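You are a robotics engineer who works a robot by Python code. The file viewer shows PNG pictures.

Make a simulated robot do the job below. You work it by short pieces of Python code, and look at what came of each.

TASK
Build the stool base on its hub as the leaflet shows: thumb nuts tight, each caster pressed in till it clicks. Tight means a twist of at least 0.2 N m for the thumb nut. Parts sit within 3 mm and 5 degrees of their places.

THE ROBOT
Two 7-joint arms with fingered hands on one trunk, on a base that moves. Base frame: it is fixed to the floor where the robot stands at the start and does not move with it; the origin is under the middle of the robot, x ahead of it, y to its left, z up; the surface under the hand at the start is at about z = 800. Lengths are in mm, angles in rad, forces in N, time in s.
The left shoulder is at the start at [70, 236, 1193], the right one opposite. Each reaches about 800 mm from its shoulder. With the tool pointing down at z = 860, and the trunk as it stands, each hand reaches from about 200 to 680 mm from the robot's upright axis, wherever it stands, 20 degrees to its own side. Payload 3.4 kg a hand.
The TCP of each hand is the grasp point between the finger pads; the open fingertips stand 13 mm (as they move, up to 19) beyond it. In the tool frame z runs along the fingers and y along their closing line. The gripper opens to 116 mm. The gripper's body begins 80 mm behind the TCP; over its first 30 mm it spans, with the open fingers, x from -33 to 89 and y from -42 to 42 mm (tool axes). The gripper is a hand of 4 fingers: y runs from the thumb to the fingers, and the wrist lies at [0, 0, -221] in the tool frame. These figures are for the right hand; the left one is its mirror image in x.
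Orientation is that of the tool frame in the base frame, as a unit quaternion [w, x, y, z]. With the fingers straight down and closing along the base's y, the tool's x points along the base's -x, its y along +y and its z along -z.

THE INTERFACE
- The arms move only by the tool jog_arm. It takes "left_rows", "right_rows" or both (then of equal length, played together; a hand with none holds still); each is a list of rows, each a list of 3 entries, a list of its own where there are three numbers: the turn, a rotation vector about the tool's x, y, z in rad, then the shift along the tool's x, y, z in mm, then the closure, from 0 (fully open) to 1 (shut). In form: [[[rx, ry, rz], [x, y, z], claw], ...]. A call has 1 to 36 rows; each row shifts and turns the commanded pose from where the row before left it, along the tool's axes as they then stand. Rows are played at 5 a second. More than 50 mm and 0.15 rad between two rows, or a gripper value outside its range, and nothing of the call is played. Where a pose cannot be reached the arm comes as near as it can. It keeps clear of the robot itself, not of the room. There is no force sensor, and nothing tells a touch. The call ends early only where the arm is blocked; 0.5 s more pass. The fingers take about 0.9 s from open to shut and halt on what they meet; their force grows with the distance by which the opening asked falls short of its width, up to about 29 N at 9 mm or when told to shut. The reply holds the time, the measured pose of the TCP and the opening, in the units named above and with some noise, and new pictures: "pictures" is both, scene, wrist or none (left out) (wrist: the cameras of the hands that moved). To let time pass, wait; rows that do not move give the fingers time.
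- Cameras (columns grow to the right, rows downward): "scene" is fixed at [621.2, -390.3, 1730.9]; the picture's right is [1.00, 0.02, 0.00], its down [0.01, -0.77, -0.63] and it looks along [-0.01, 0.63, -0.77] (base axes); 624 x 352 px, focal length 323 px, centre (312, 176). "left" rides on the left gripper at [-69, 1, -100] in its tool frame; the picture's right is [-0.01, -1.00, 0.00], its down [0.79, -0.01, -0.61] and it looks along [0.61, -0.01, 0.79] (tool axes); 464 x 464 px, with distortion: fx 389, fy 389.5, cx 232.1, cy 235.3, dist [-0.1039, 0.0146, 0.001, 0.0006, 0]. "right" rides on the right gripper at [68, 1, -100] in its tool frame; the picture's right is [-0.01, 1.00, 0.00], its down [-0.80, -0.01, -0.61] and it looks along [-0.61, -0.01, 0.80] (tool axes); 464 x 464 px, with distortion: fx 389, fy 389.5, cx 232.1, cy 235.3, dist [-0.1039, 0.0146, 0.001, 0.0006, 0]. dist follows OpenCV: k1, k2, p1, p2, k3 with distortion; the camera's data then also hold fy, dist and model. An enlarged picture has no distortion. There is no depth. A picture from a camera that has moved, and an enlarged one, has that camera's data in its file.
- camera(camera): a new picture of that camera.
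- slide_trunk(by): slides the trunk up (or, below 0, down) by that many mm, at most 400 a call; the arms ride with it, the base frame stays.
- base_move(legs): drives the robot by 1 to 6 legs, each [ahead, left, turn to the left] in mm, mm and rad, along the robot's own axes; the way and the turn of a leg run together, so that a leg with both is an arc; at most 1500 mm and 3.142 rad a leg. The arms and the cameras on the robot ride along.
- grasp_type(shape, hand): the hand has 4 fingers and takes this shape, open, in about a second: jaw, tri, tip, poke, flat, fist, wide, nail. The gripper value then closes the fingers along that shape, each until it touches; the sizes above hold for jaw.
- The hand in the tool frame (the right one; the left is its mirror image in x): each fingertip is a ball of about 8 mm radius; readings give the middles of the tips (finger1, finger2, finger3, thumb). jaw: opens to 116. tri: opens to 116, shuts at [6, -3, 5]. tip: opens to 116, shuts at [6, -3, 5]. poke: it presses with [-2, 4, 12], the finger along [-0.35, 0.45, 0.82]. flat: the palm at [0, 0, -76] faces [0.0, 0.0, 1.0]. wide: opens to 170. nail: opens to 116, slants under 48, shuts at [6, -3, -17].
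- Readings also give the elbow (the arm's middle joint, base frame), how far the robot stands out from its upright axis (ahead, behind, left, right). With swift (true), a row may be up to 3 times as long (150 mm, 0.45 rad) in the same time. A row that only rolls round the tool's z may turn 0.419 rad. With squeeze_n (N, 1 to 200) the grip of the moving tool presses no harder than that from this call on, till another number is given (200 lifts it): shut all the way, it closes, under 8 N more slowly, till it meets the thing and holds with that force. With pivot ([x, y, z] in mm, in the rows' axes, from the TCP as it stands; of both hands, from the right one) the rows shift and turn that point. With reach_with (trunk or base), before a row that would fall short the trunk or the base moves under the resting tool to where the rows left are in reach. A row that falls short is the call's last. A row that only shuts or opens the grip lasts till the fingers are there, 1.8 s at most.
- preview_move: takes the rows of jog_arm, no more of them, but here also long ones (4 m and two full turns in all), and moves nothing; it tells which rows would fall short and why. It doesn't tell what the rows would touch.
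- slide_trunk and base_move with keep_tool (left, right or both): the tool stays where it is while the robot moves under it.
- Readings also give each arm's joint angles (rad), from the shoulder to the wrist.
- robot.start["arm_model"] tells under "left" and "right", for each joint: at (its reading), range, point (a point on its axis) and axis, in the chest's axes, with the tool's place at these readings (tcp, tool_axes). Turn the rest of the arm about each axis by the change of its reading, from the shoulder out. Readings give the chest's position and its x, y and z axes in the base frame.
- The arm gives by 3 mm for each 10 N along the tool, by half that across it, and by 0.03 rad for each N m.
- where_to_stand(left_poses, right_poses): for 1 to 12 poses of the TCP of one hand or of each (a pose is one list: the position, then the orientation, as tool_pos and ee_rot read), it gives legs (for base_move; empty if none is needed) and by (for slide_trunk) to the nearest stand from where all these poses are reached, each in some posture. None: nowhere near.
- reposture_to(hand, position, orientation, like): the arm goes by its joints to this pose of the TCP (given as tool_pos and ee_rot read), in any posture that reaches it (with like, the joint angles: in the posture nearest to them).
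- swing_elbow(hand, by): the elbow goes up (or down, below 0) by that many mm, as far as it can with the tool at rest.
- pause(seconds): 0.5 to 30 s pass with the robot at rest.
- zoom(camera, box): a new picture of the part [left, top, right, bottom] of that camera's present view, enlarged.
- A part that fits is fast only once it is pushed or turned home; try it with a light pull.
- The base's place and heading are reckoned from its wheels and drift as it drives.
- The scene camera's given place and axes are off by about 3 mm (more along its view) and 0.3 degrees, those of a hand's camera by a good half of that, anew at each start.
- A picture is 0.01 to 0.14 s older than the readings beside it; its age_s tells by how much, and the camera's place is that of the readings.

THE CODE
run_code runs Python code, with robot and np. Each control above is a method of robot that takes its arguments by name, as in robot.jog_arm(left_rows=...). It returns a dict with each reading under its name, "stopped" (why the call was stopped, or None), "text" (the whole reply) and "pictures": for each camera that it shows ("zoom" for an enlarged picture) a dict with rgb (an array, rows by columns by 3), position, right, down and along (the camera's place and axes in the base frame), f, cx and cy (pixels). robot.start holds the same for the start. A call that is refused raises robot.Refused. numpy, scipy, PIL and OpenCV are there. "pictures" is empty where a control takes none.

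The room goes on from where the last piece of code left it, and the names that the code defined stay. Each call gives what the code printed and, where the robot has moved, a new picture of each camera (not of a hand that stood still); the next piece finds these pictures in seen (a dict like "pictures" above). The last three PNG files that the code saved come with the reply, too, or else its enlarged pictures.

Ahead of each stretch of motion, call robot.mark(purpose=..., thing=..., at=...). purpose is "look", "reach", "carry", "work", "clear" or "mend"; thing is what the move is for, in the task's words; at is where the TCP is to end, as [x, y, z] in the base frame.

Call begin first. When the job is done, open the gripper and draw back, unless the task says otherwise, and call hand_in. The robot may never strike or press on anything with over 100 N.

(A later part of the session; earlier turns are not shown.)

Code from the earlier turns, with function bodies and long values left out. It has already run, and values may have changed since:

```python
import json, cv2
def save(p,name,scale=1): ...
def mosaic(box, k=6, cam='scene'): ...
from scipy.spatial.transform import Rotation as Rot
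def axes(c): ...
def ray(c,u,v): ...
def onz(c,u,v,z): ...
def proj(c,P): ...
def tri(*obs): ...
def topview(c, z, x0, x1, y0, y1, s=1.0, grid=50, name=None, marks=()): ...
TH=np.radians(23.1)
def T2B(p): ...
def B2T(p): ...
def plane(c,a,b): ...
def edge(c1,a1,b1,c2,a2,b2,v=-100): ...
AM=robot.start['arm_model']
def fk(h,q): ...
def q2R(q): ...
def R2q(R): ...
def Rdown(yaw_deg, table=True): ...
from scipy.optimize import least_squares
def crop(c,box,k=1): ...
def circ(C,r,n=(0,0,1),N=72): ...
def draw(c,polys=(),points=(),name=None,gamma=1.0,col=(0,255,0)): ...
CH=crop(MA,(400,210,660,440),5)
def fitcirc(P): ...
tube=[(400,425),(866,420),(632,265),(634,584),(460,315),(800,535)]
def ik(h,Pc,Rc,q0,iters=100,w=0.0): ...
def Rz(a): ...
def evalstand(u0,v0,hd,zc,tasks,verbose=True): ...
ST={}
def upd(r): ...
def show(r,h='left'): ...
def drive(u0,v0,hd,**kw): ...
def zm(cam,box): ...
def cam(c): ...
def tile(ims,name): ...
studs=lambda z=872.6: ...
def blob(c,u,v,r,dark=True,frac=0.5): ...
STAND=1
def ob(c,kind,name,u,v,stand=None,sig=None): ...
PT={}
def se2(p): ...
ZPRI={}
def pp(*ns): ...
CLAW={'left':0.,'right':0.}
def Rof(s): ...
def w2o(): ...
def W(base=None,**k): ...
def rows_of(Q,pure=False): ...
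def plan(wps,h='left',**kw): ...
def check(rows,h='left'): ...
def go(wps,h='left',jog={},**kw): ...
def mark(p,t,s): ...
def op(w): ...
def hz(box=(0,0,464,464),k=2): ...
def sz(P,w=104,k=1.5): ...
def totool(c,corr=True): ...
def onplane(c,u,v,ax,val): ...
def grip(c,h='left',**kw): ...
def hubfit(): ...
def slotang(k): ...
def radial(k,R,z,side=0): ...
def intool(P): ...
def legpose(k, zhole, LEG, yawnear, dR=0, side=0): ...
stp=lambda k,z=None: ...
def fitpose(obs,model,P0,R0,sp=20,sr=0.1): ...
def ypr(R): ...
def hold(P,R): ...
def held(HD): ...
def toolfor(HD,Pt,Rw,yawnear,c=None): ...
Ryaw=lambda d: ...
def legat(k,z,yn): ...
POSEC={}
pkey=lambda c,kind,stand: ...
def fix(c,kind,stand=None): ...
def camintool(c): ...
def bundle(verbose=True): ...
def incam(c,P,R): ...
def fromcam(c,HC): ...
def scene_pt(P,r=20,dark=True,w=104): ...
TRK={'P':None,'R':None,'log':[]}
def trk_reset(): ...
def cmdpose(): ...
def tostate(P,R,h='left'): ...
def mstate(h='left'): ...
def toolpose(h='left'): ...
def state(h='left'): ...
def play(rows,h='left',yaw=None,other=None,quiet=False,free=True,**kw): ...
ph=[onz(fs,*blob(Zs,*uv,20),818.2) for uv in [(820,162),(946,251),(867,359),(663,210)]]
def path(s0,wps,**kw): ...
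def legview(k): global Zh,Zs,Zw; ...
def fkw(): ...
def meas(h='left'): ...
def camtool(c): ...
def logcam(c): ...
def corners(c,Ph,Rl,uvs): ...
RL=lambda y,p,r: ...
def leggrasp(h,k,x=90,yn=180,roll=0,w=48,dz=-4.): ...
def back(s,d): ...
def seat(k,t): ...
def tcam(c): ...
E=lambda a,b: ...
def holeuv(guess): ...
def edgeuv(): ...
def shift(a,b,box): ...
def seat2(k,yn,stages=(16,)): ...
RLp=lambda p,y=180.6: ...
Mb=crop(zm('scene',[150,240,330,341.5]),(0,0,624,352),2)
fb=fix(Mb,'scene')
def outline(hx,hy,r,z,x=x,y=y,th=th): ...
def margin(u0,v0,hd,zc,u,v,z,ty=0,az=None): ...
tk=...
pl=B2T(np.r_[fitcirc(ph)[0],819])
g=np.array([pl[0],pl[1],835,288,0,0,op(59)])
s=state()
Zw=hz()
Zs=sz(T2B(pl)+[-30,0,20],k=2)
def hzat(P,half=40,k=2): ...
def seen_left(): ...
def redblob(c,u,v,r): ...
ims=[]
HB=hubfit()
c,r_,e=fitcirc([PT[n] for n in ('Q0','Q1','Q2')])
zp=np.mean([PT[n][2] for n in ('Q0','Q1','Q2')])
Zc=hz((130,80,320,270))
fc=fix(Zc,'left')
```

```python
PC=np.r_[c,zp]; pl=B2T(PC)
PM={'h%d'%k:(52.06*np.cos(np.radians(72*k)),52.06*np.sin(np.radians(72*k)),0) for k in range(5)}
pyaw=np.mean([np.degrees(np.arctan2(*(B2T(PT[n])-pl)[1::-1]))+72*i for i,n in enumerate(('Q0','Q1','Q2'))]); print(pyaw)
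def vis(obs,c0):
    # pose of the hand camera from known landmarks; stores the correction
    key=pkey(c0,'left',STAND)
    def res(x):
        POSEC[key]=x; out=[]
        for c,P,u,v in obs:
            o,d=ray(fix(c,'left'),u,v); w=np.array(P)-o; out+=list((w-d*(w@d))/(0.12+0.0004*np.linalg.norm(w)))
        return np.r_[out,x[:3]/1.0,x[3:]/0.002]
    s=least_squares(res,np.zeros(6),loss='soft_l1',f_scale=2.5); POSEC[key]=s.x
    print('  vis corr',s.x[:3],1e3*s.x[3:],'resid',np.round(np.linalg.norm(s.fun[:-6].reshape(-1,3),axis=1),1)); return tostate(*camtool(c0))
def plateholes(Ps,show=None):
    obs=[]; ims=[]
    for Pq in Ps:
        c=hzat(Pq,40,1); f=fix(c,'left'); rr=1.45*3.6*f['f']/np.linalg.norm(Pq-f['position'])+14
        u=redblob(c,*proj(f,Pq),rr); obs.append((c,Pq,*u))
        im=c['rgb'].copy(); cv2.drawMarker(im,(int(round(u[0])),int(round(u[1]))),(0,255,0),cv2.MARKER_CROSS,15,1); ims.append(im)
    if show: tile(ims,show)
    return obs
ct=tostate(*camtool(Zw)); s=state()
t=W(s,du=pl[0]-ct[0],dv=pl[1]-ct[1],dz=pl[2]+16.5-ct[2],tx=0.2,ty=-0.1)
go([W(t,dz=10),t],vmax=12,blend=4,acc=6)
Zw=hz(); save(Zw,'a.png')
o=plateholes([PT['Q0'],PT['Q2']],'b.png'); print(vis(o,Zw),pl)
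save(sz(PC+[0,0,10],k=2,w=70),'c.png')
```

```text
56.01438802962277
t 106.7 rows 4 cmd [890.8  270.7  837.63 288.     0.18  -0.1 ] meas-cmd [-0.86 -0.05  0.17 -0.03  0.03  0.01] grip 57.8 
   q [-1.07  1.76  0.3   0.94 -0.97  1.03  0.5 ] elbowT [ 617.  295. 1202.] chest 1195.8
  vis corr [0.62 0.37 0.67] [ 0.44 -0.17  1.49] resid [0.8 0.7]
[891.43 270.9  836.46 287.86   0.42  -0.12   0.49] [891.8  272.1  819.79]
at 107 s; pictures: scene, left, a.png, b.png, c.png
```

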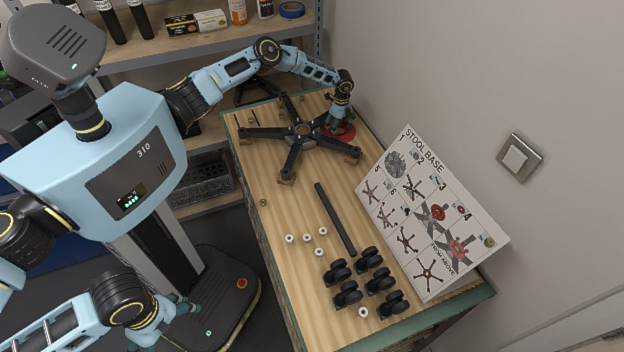

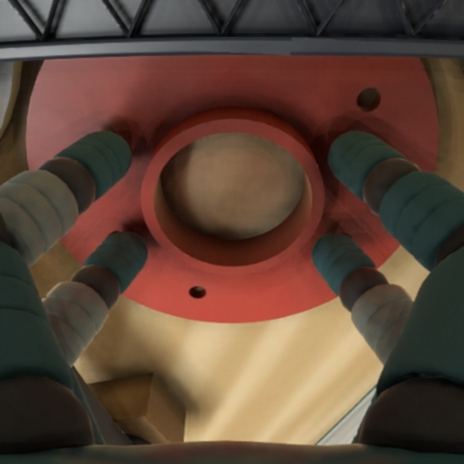

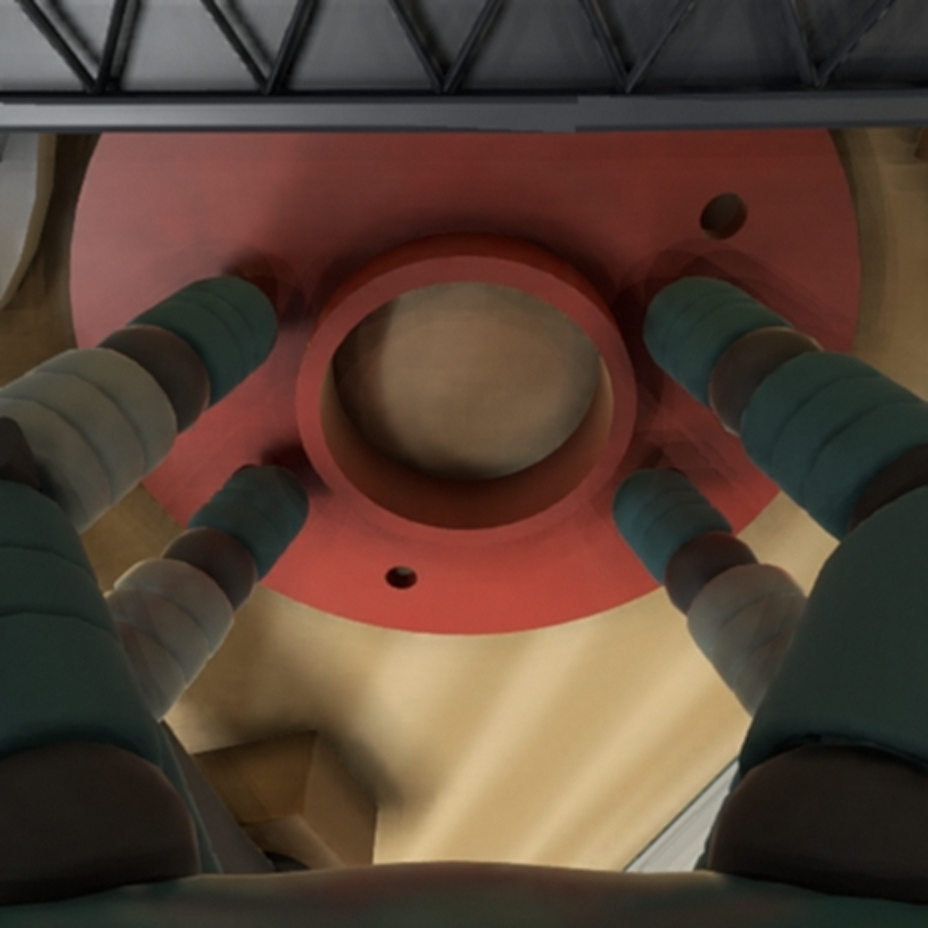

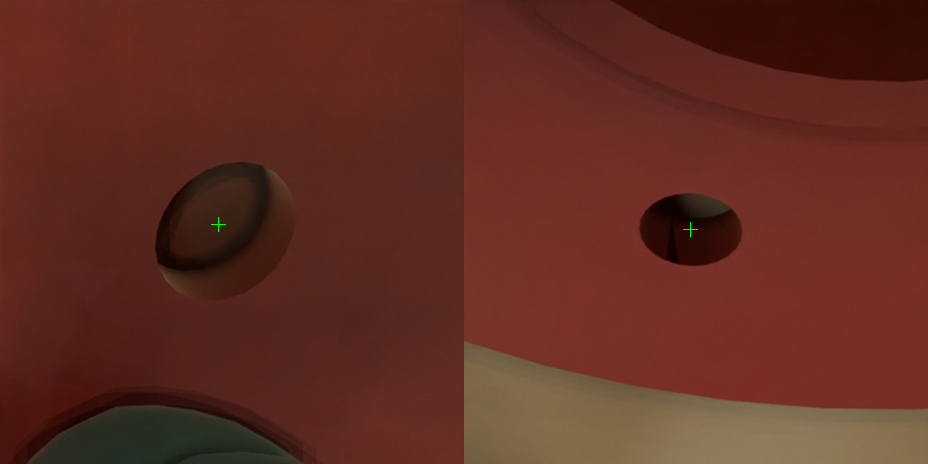

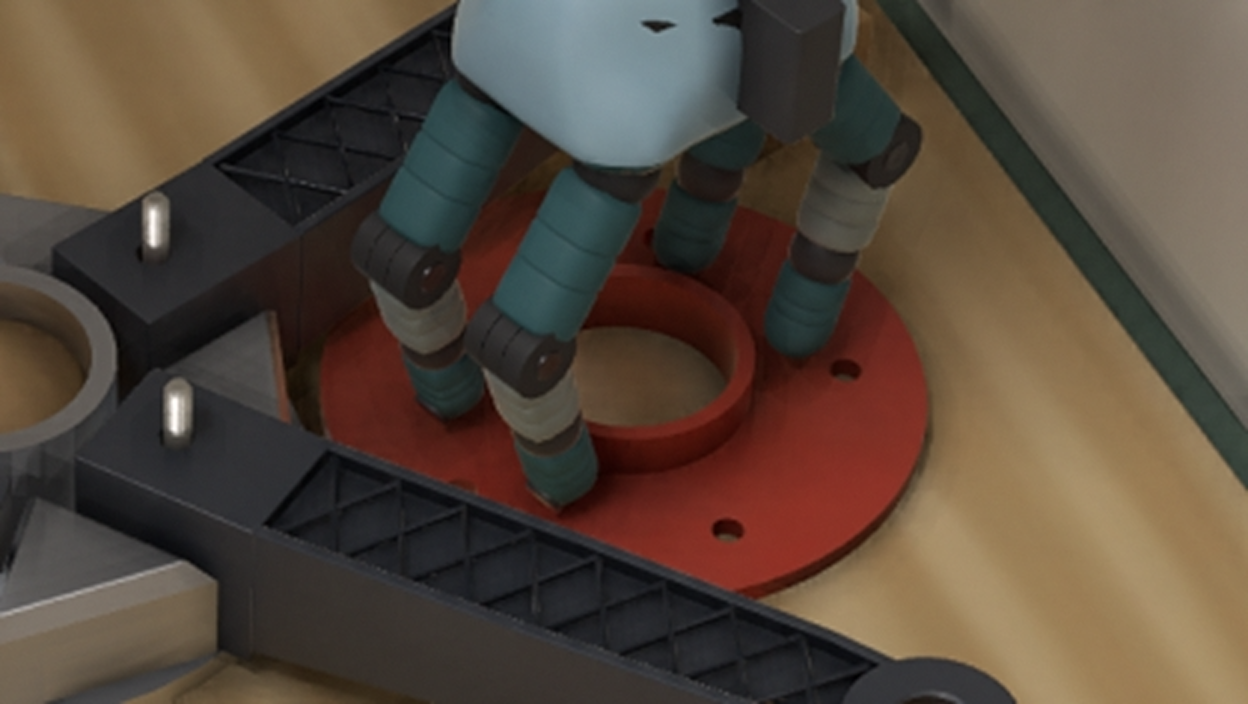

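```python
s=state(); play(rows_of(np.array([s,W(s,dz=-2,dv=0.8,du=0.3),W(s,dz=-2,dv=0.8,du=0.3)]))+[[[0,0,0],[0,0,0],1.0]],free=False); print(ST['left_fingertips'])
Zw=hz(); save(Zw,'a.png')
o=plateholes([PT['Q0'],PT['Q2']],'b.png'); print(tostate(*camtool(Zw)))
save(sz(PC+[0,0,10],k=2,w=70),'c.png')
```

```text
t 108.3 rows 3 cmd [891.1  271.5  835.63 288.     0.18  -0.1 ] meas-cmd [ 0.22  2.14 -0.03 -0.13 -0.03  0.16] grip 42.6 
   q [-1.09  1.76  0.3   0.93 -0.96  1.02  0.49] elbowT [ 618.  298. 1200.] chest 1195.8
[[-19.2, 29.0, 3.4], [18.9, 28.0, 3.7], [19.1, -29.4, 5.1], [-18.6, -26.8, 3.9]]
[890.05 272.6  834.05 287.99   0.27   0.12   1.  ]
at 108 s; pictures: scene, left, a.png, b.png, c.png
```

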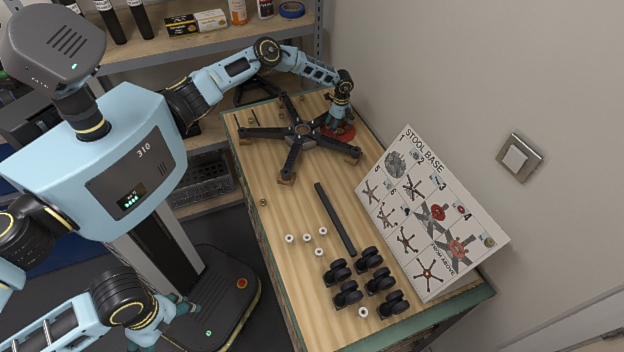

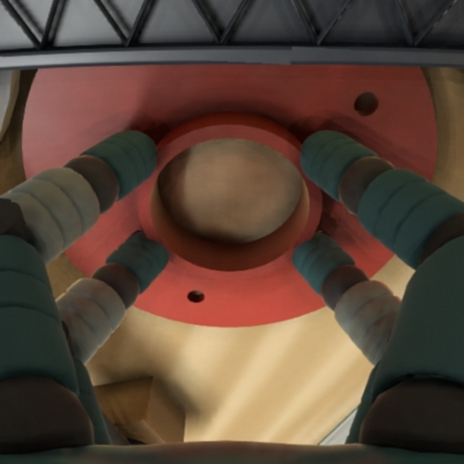

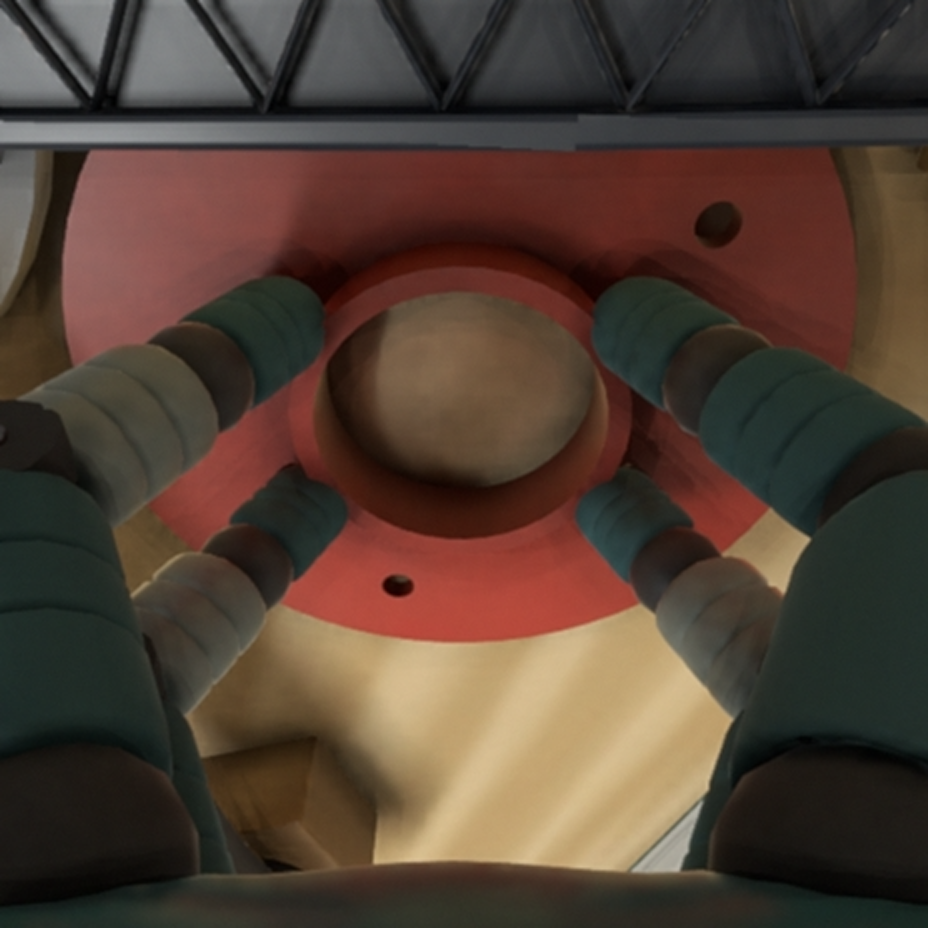

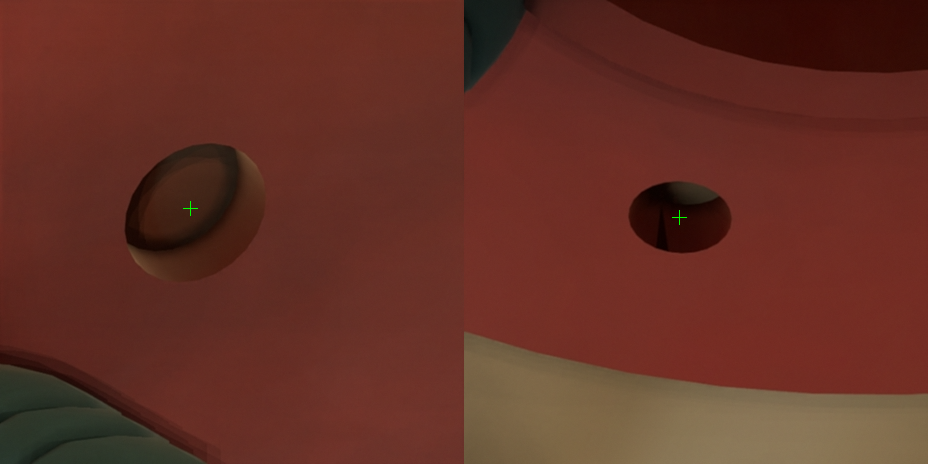

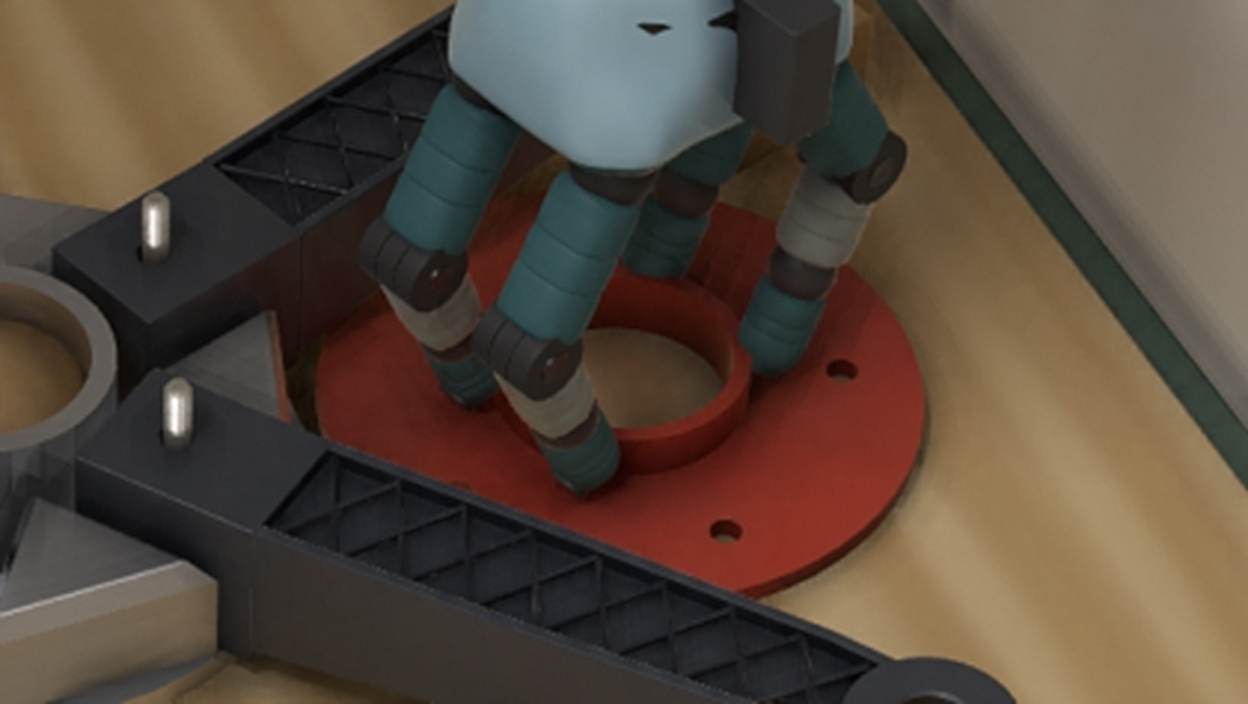

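```python
fCH=fix(CH,'scene')
tin=[(441,425),(824,420),(632,293),(634,556),(490,335),(775,513)]
for z in (858,860,862): a=fitcirc([onz(fCH,*p,z) for p in tube]); b=fitcirc([onz(fCH,*p,z) for p in tin]); print(z,B2T([*a[0],0]),a[1],B2T([*b[0],0]),b[1],HB[:2])
f=fix(Zw,'left'); Zs=sz(PC+[0,0,10],k=2); fs=fix(Zs,'scene')
ob_=[(fix(o[0][0],'left'),'h0',195.5,212),(fix(o[1][0],'left'),'h3',216,217)]
for n,q in (('h4','Q1'),('h3','Q2')): ob_.append((fs,n,*redblob(Zs,*proj(fs,PT[q]),17)))
P,R=fitpose(ob_,PM,PC,Ryaw(pyaw),sp=2,sr=0.01); print(B2T(P),ypr(R))
HD=hold(P,R); HC=incam(f,P,R); print(HD[0])
def plateat(z,yn=250): return toolfor(HD,[HB[0],HB[1],z],Ryaw(HB[3]),yn)
s=state(); w1=toolfor(HD,[900,245.8,822.5],R,288); t=plateat(HB[2]+4+5)
mark('carry','plate',plateat(865))
go([W(s,dz=1.5,du=1,dv=-3),w1,W(w1,z=t[2]+14),W(t,dz=14),t],vmax=26,blend=7,acc=8)
def plateview():
    global Zw,Zs
    Zw=hz(); P,R=held(HD)
    draw(fix(Zw,'left'),polys=[circ(T2B([HB[0],HB[1],860.5]),25.5)],points=[P+R@np.array(v) for v in PM.values()],name='a.png',gamma=0.7)
    Zs=sz(T2B([HB[0],HB[1],880]),k=2); draw(fix(Zs,'scene'),points=[P+R@np.array(v) for v in PM.values()],name='b.png',gamma=0.7)
plateview()
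```

```text
858 [743.18 298.57   0.  ] 31.049595607268124 [743.1  298.38   0.  ] 25.57134961176972 [742.24 296.26]
860 [742.44 296.51   0.  ] 30.9787381064059 [742.36 296.33   0.  ] 25.51299387823972 [742.24 296.26]
862 [741.7  294.46   0.  ] 30.90788060551945 [741.62 294.27   0.  ] 25.454638144714696 [742.24 296.26]
  fit resid [0.2 0.7 1.7 2. ]
[889.72 272.6  819.81] [56.72 -0.65 -0.33]
[-1.45  1.02 15.83]
t 111.7 rows 14 cmd [742.77 294.51 901.76 249.64  -0.55   0.07] meas-cmd [-1.01 -1.43 -0.36  0.34 -0.03  0.16] grip 41.5 
   q [ 0.31  2.22 -1.2   1.84 -0.95  0.77  0.01] elbowT [ 530.  351. 1331.] chest 1192.3
at 112 s; pictures: scene, left, a.png, b.png
```

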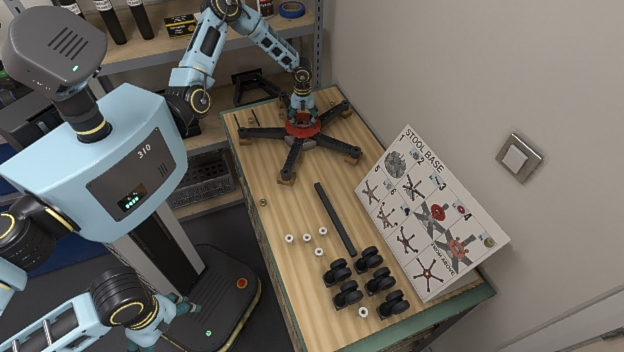

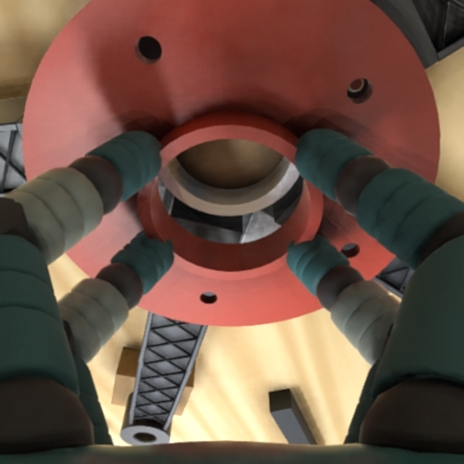

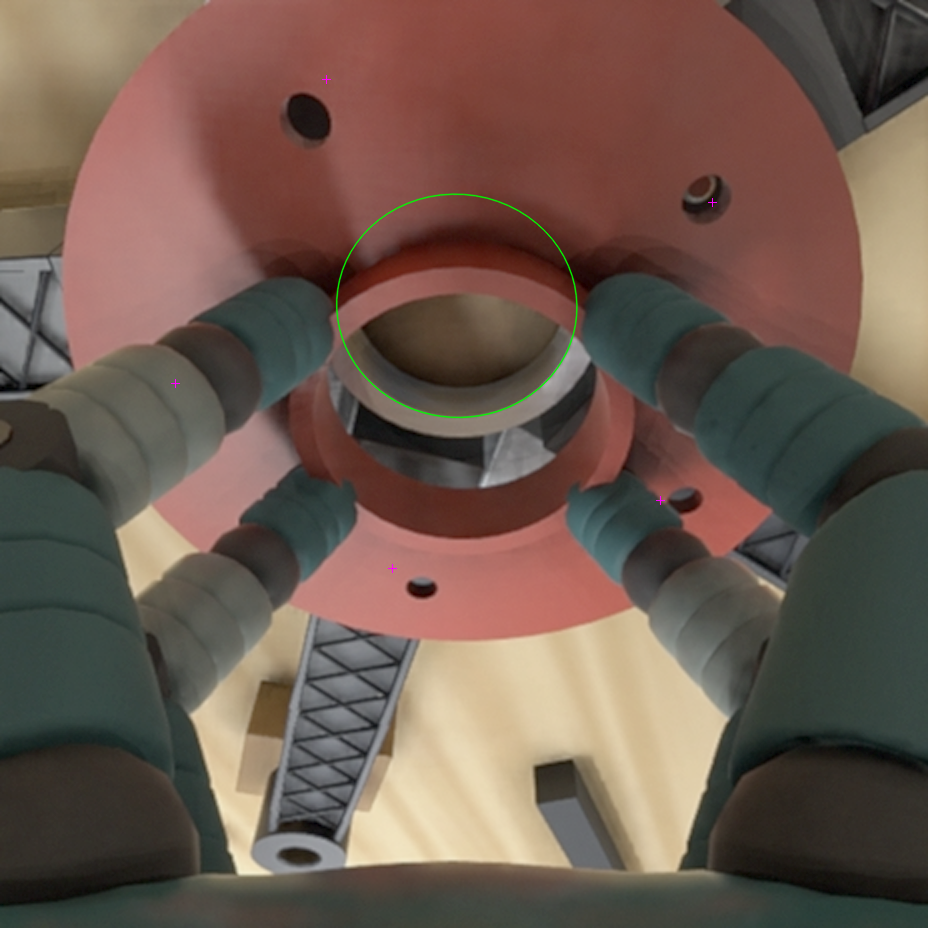

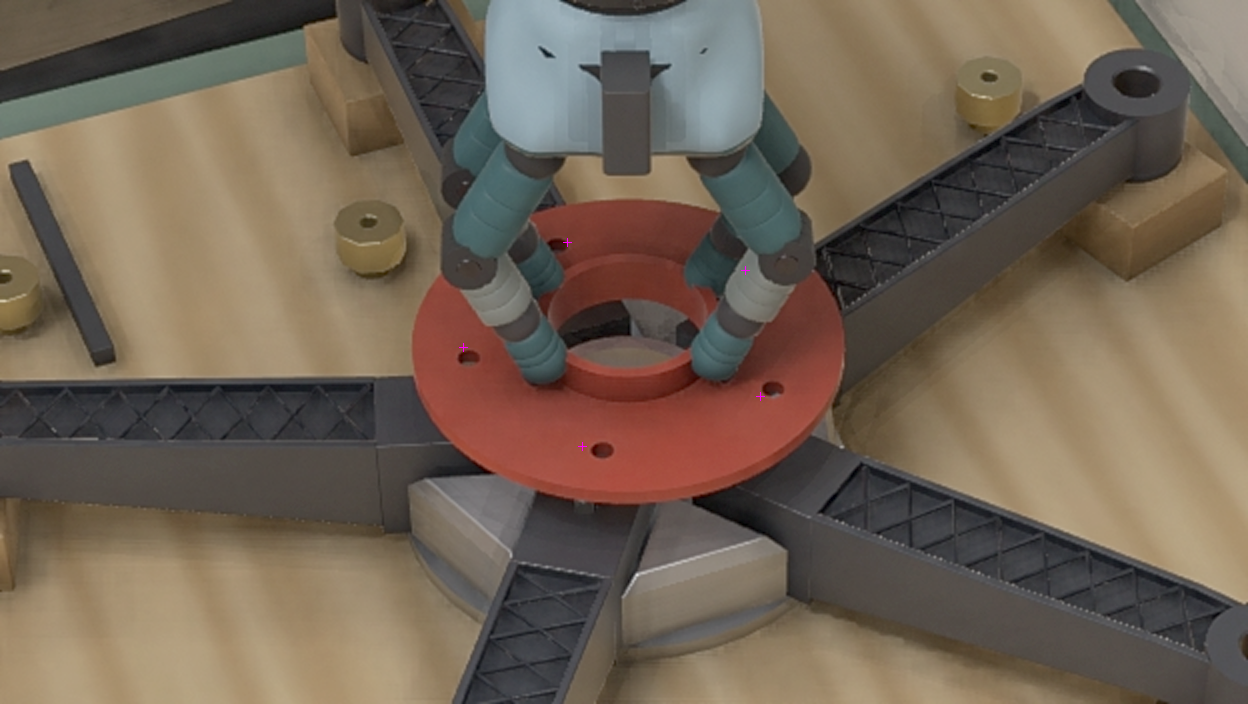

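```python
def hzuv(u,v,half=40,k=1):
    u=np.clip(u,half,464-half); v=np.clip(v,half,464-half); return hz((u-half,v-half,u+half,v+half),k)
HU={'h0':(359,90),'h1':(149,48),'h3':(208,297),'h4':(350,250)}
ZZ={n:hzuv(*uv) for n,uv in HU.items()}
tile([(255*(c['rgb']/255.)**0.7).astype(np.uint8) for c in ZZ.values()],'a.png')
Zc=hz((150,110,310,270)); draw(fix(Zc,'left'),name='b.png',gamma=0.7)
```

```text
at 112 s; pictures: a.png, b.png
```

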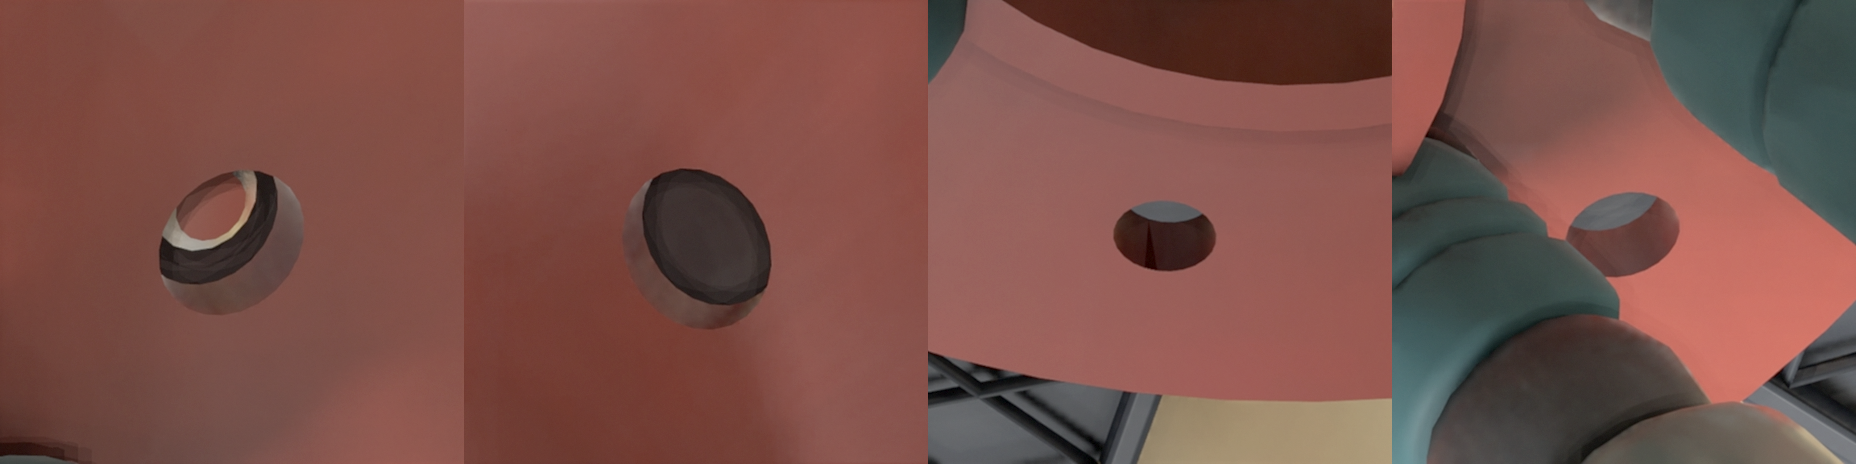

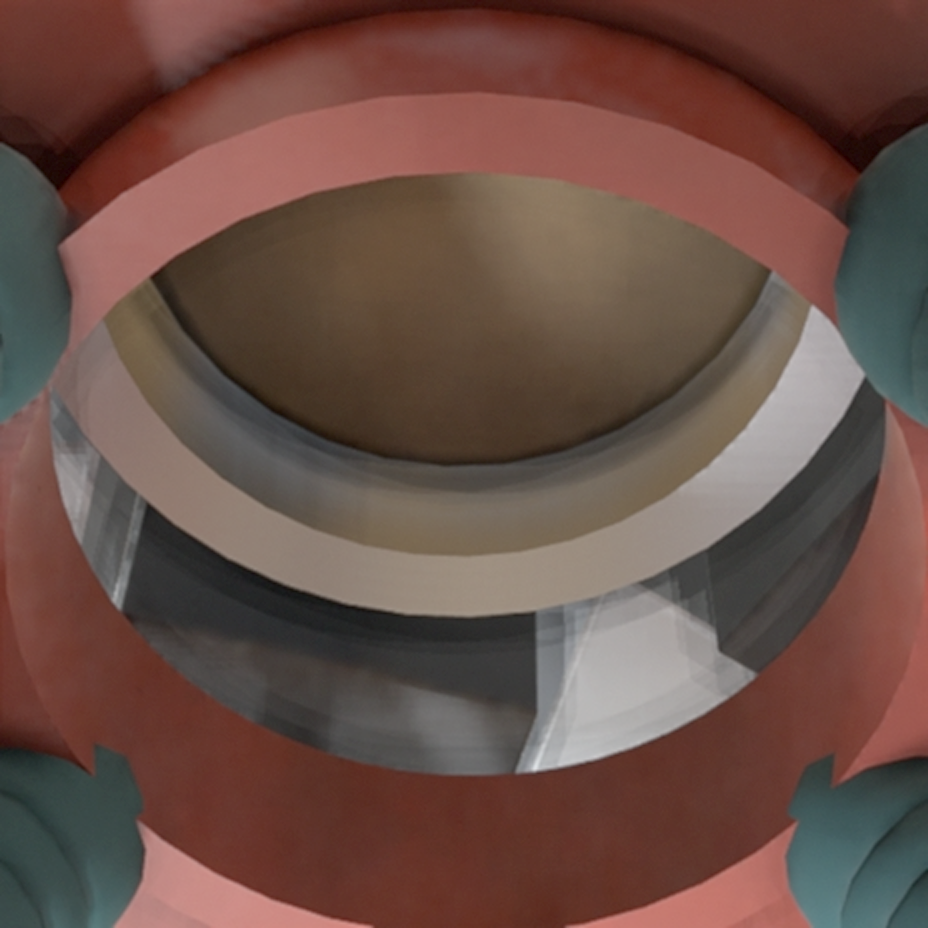

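```python
def platefit(hobs,sobs,arcs,lms,c0,P0,R0):
    key=pkey(c0,'left',STAND); C=T2B([HB[0],HB[1],860.2])
    def dist(f,u,v,X,s0=0.1):
        o,d=ray(f,u,v); w=X-o; return list((w-d*(w@d))/(s0+0.0003*np.linalg.norm(w)))
    def res(x):
        POSEC[key]=x[:6]; P=P0+x[6:9]; R=Rot.from_rotvec(x[9:]).as_matrix()@R0; out=[]
        for c,n,u,v in hobs: out+=dist(fix(c,'left'),u,v,P+R@np.array(PM[n]))
        for f,n,u,v in sobs: out+=dist(f,u,v,P+R@np.array(PM[n]),0.0)
        for c,X,u,v in lms: out+=dist(fix(c,'left'),u,v,X,0.15)
        for c,rad,uvs in arcs:
            f=fix(c,'left'); out+=[(np.linalg.norm((onz(f,u,v,860.2)-C)[:2])-rad)/0.4 for u,v in uvs]
        return np.r_[out,x[:3]/1.2,x[3:6]/0.002,x[6:9]/10,x[9:]/0.1]
    s=least_squares(res,np.zeros(12)); res(s.x); print('  corr',s.x[:3],1e3*s.x[3:6],'max resid',np.abs(s.fun).max().round(2))
    return P0+s.x[6:9],Rot.from_rotvec(s.x[9:]).as_matrix()@R0
fs=fix(Zs,'scene')
so=[(fs,n,*redblob(Zs,*uv,18)) for n,uv in [('h2',(468,357)),('h3',(602,450)),('h4',(772,388))]]; print([x[2:] for x in so])
ho=[(ZZ['h0'],'h0',231.5,242.5),(ZZ['h1'],'h1',233,249),(ZZ['h3'],'h3',236.5,236),(ZZ['h4'],'h4',230.5,234)]
arcs=[(Zc,25.5,[(110,335),(200,465),(300,528),(460,556),(600,531),(710,465),(800,335)]),(Zc,31,[(145,499),(300,588),(460,617),(620,589),(800,475),(860,385)])]
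P,R=platefit(ho,so,arcs,[(ZZ['h0'],stp(1),210,205)],Zw,*held(HD))
print(B2T(P),ypr(R),HB); logcam(Zw); HD=hold(P,R); HC=incam(fix(Zw,'left'),P,R); print(HD[0])
t=plateat(HB[2]+4+2); print(t-state())
go(t,vmax=6,nmin=3); plateview()
ZZ={n:hzuv(*uv) for n,uv in HU.items()}; Zc=hz((150,110,310,270))
tile([(255*(c['rgb']/255.)**0.7).astype(np.uint8) for c in ZZ.values()],'c.png'); draw(fix(Zc,'left'),name='a.png',gamma=0.7)
```

```text
[(468.18912080961417, 357.58570524984185), (601.6885057471264, 449.932183908046), (771.9126843657817, 387.658407079646)]
  corr [-0.36 -0.29  0.11] [ 0.46 -0.28  0.95] max resid 0.99
[742.58 293.23 888.22] [24.04 -0.03  0.46] [742.24 296.26 877.12  18.34  52.01]
[ 1.2  -0.32 13.57]
[-0.25  3.11 -5.1  -5.71  0.3   0.35  0.  ]
t 112.9 rows 3 cmd [742.57 297.45 896.72 243.99  -0.25   0.43] meas-cmd [-0.46 -0.5   0.68  0.32 -0.06 -0.1 ] grip 41.6 
   q [ 0.33  2.21 -1.22  1.84 -0.97  0.76 -0.09] elbowT [ 527.  353. 1329.] chest 1192.3
at 113 s; pictures: scene, left, b.png, c.png, a.png
```

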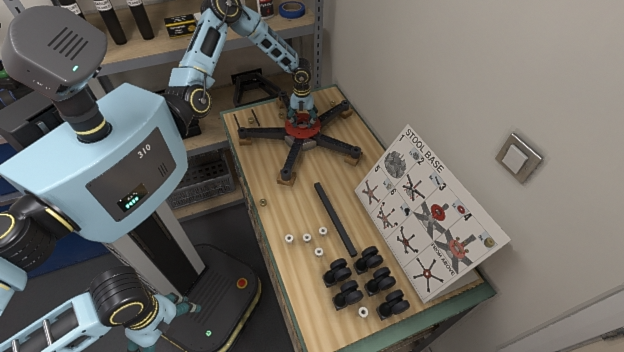

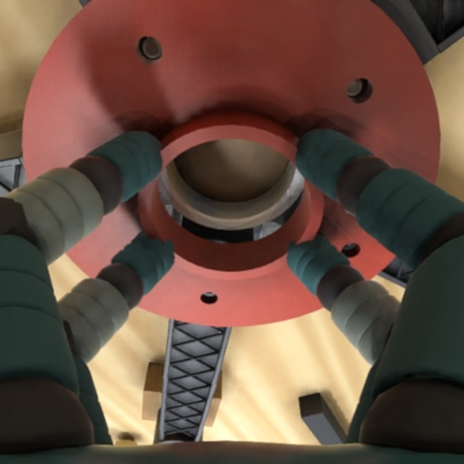

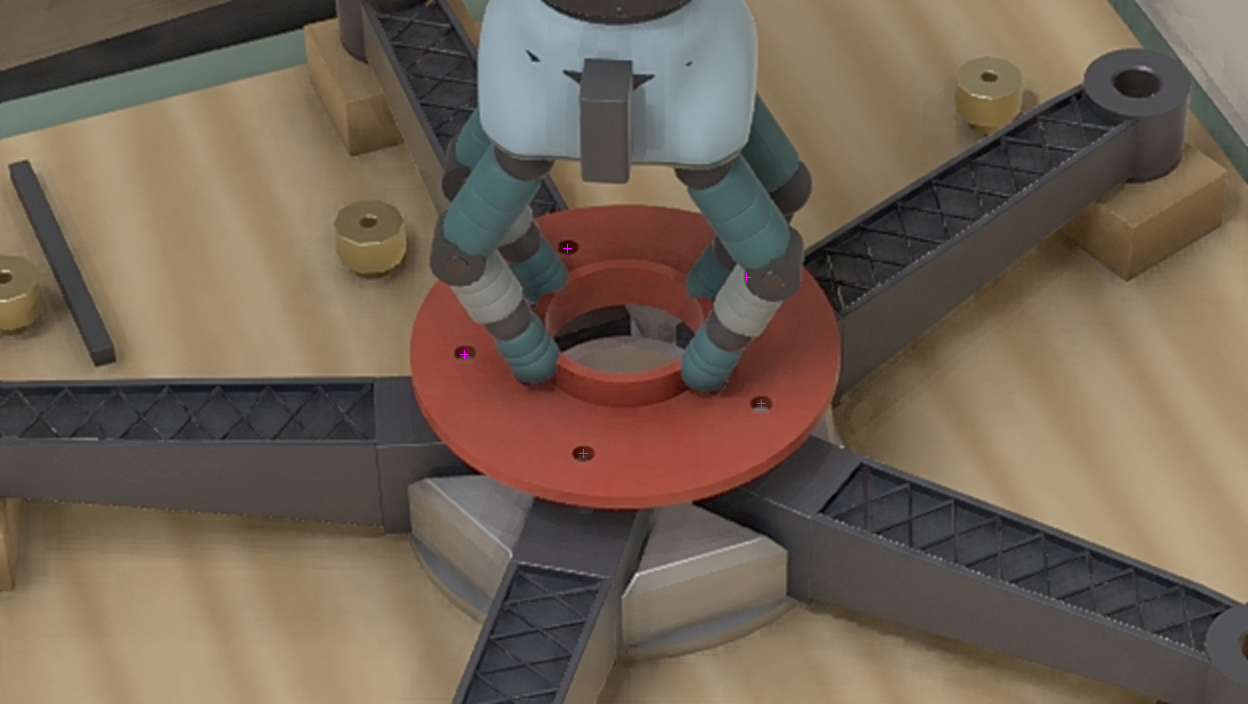

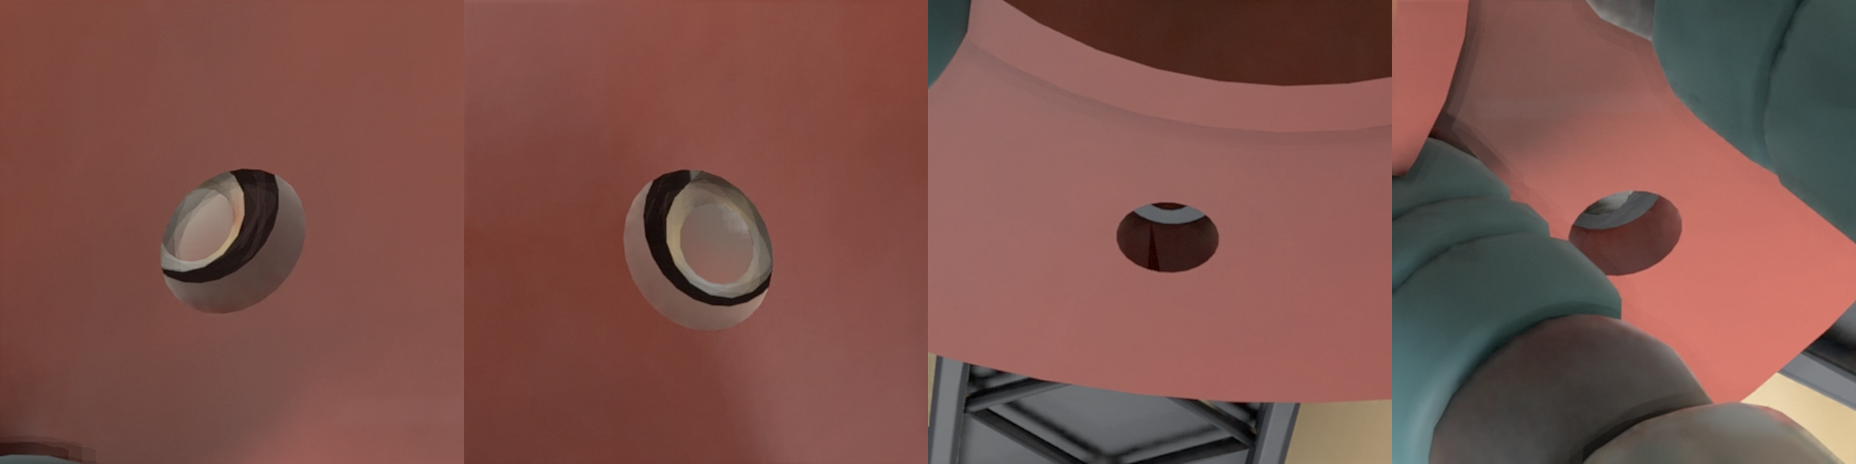

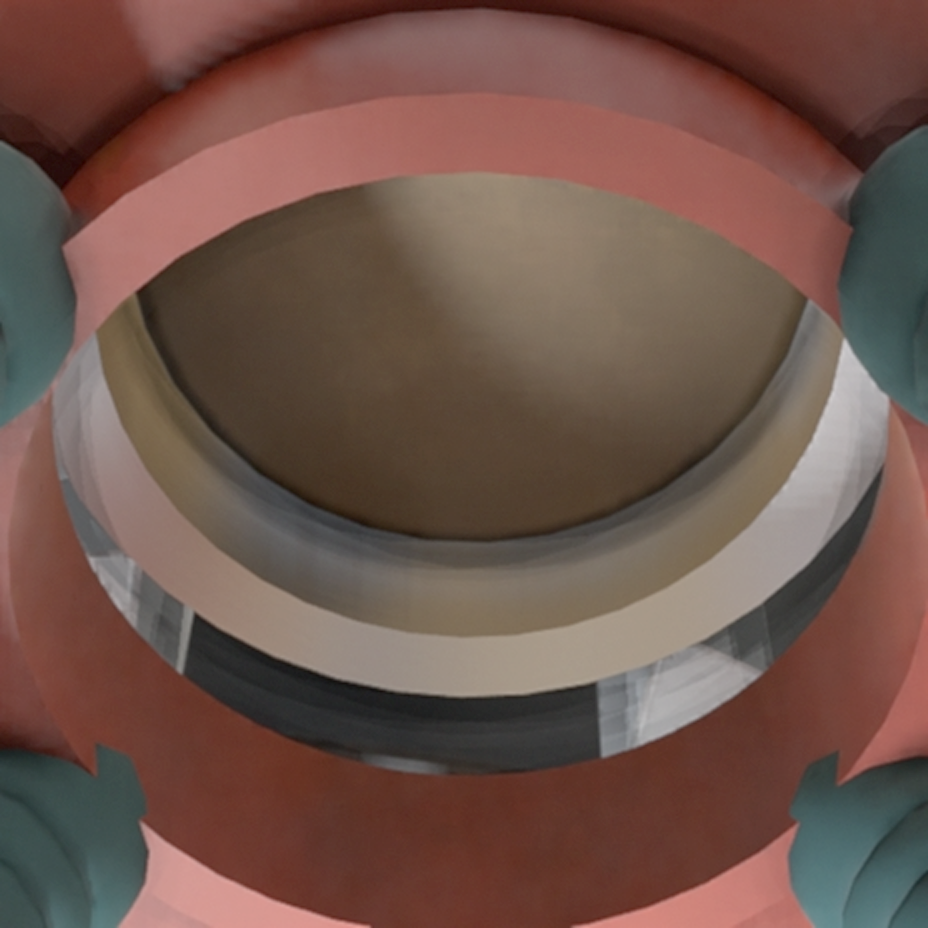

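```python
fs=fix(Zs,'scene')
so=[(fs,n,*redblob(Zs,*uv,18)) for n,uv in [('h1',(568,246)),('h2',(464,352)),('h3',(583,453)),('h4',(761,404))]][1:]
ho=[(ZZ['h0'],'h0',233,241),(ZZ['h1'],'h1',234.5,250),(ZZ['h3'],'h3',239.5,237),(ZZ['h4'],'h4',233,233)]
arcs=[(Zc,25.5,[(103,365),(180,520),(300,601),(470,637),(630,605),(770,500),(836,370)]),(Zc,31,[(135,560),(300,669),(470,697),(630,676),(800,570),(878,470)])]
P,R=platefit(ho,so,arcs,[(ZZ['h0'],stp(1),199,225),(ZZ['h1'],stp(5),254,241)],Zw,*held(HD))
print(B2T(P),ypr(R),HB); logcam(Zw); HD=hold(P,R); HC=incam(fix(Zw,'left'),P,R)
t=plateat(HB[2]+4+0.5); d=t-state(); print(d)
if np.linalg.norm(d[:2])<1.5:
    play(rows_of(np.array([state(),t,W(t,dz=-2),W(t,dz=-5),W(t,dz=-8)])),free=False)
plateview()
```

```text
corr [-0.9  -0.8   0.41] [ 0.58 -0.36  0.64] max resid 0.96
[742.74 296.85 882.71] [18.38 -0.15  0.46] [742.24 296.26 877.12  18.34  52.01]
[-0.5  -0.47 -1.1  -0.05  0.22  0.43  0.  ]
t 114.3 rows 4 cmd [742.12 296.97 887.63 243.97  -0.03   0.86] meas-cmd [ 1.64  0.04 -0.23  0.34  0.14  0.03] grip 41.4 
   q [ 0.33  2.19 -1.24  1.84 -0.97  0.73 -0.09] elbowT [ 533.  354. 1326.] chest 1192.3
at 114 s; pictures: scene, left, a.png, b.png
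```

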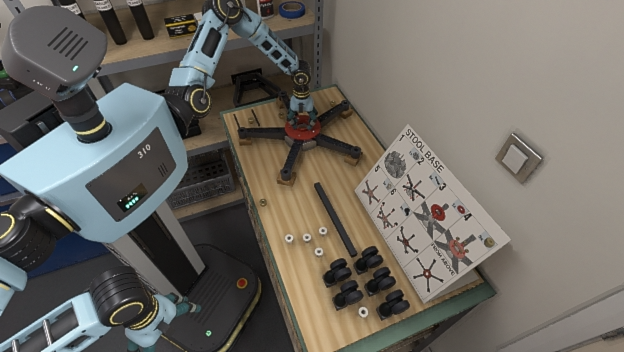

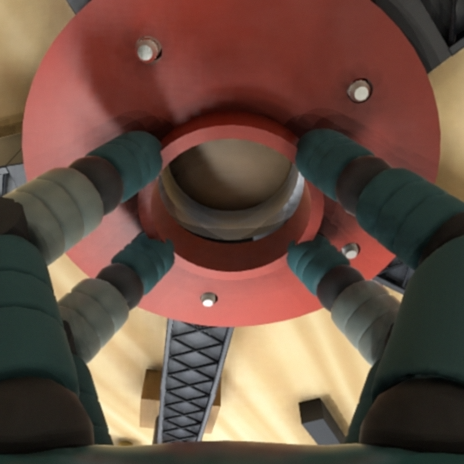

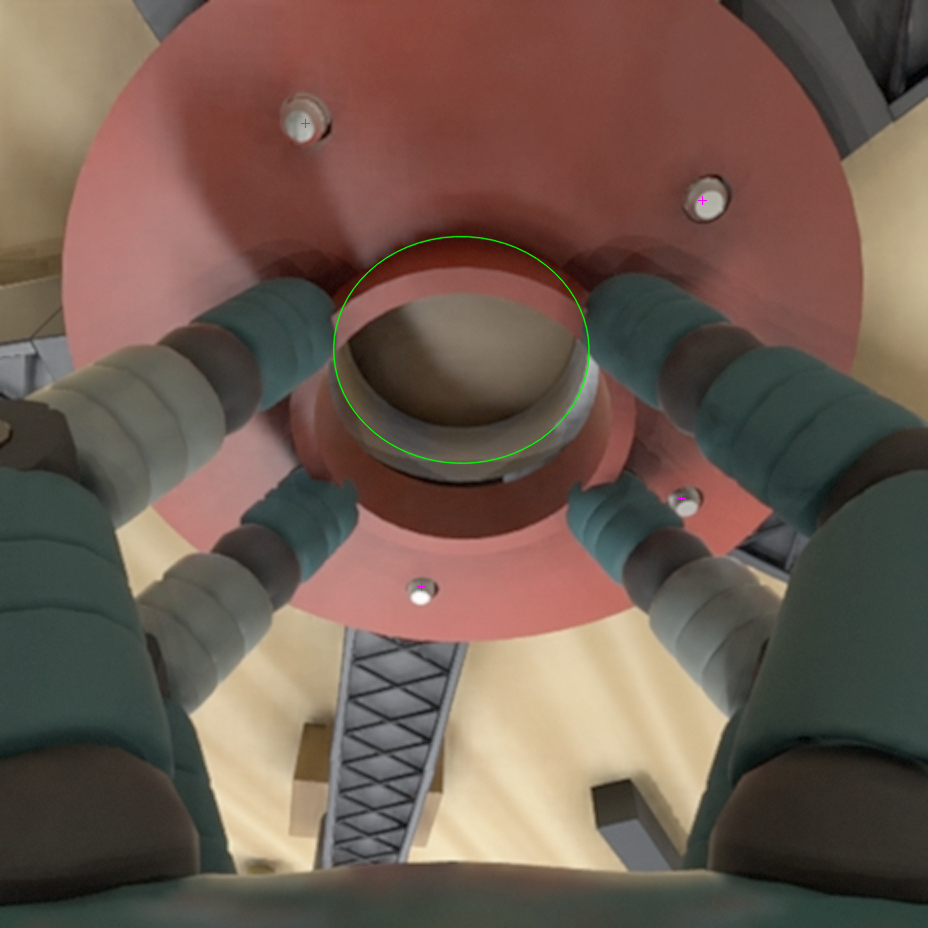

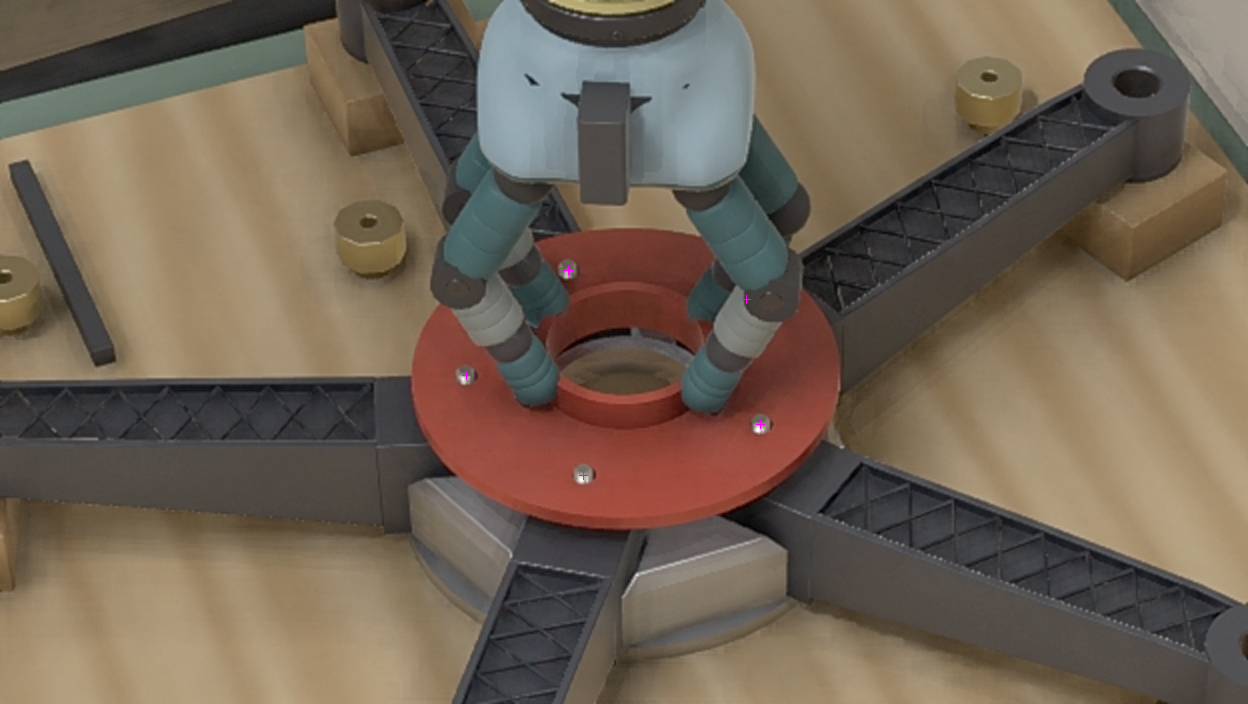

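```python
go(W(dz=-9.5),vmax=5,acc=3,jog=dict(free=False))
Zs=sz(T2B([HB[0],HB[1],880]),k=2); save(Zs,'a.png')
mark('clear','plate',W(dz=50)); grip(op(52),quiet=True)
n3=B2T(PT['N3']); s=state()
mark('reach','thumb nut',np.r_[n3[:2],833])
go([W(s,dz=55,tx=0,ty=0),W(s,u=n3[0],v=n3[1]-10,z=935,yaw=180,tx=0,ty=0)],blend=25)
r=upd(robot.grasp_type(shape='tip',hand='left')); CLAW['left']=0.; print(r['text'])
Zs=sz(T2B([HB[0],HB[1]+60,900]),k=2); save(Zs,'b.png')
```

```text
t 115.5 rows 3 cmd [742.12 296.97 878.13 243.97  -0.03   0.86] meas-cmd [-0.37 -0.09  2.27  0.18  0.21 -0.21] grip 41.0 
   q [ 0.32  2.17 -1.24  1.83 -0.98  0.71 -0.08] elbowT [ 535.  354. 1322.] chest 1192.4
t 120.1 rows 11 cmd [699.87 431.63 935.11 180.03  -0.02  -0.01] meas-cmd [ 0.76 -0.99  1.39  0.18  0.04 -0.1 ] grip 52.1 
   q [ 0.8   2.41 -1.62  1.74 -1.02  0.95 -1.57] elbowT [ 440.  404. 1319.] chest 1192.9
t: 121.0
left_tool_pos: [475.3, 669.2, 935.6]
left_ee_rot: [0.001, -0.202, 0.979, 0.0]
left_grip_width: 114.4
left_shape: tip
left_fingertips: [[-19.6, 65.3, 5.6], [18.7, 65.0, 4.8], [19.0, -64.7, 4.6], [-18.6, -65.6, 5.4]]
left_joint angles: [0.799, 2.412, -1.616, 1.744, -1.019, 0.949, -1.566]
left_elbow: [246.4, 544.8, 1318.8]
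right_tool_pos: [320.0, -222.6, 1010.8]
right_ee_rot: [-0.001, 0.229, 0.973, 0.0]
right_grip_width: 115.9
right_shape: jaw
right_fingertips: [[19.0, 66.1, 4.9], [-18.7, 66.3, 4.6], [-19.3, -66.7, 4.9], [18.7, -66.0, 5.0]]
right_joint angles: [1.592, 1.204, -1.445, 2.347, -1.463, 1.67, 2.721]
right_elbow: [66.5, -392.3, 1199.1]
trunk travel left (down, up): [-700.0, 240.0]
robot x, y, heading: [109.5, 123.9, -0.463]
stands out: [392.0, 263.0, 731.0, 543.0]
chest position: [109.6, 123.5, 1192.9]
chest axes: [[0.8954, -0.4453, -0.0008], [0.4453, 0.8954, -0.0008], [0.0011, 0.0004, 1.0]]
at 121 s; pictures: scene, left, a.png, b.png
```

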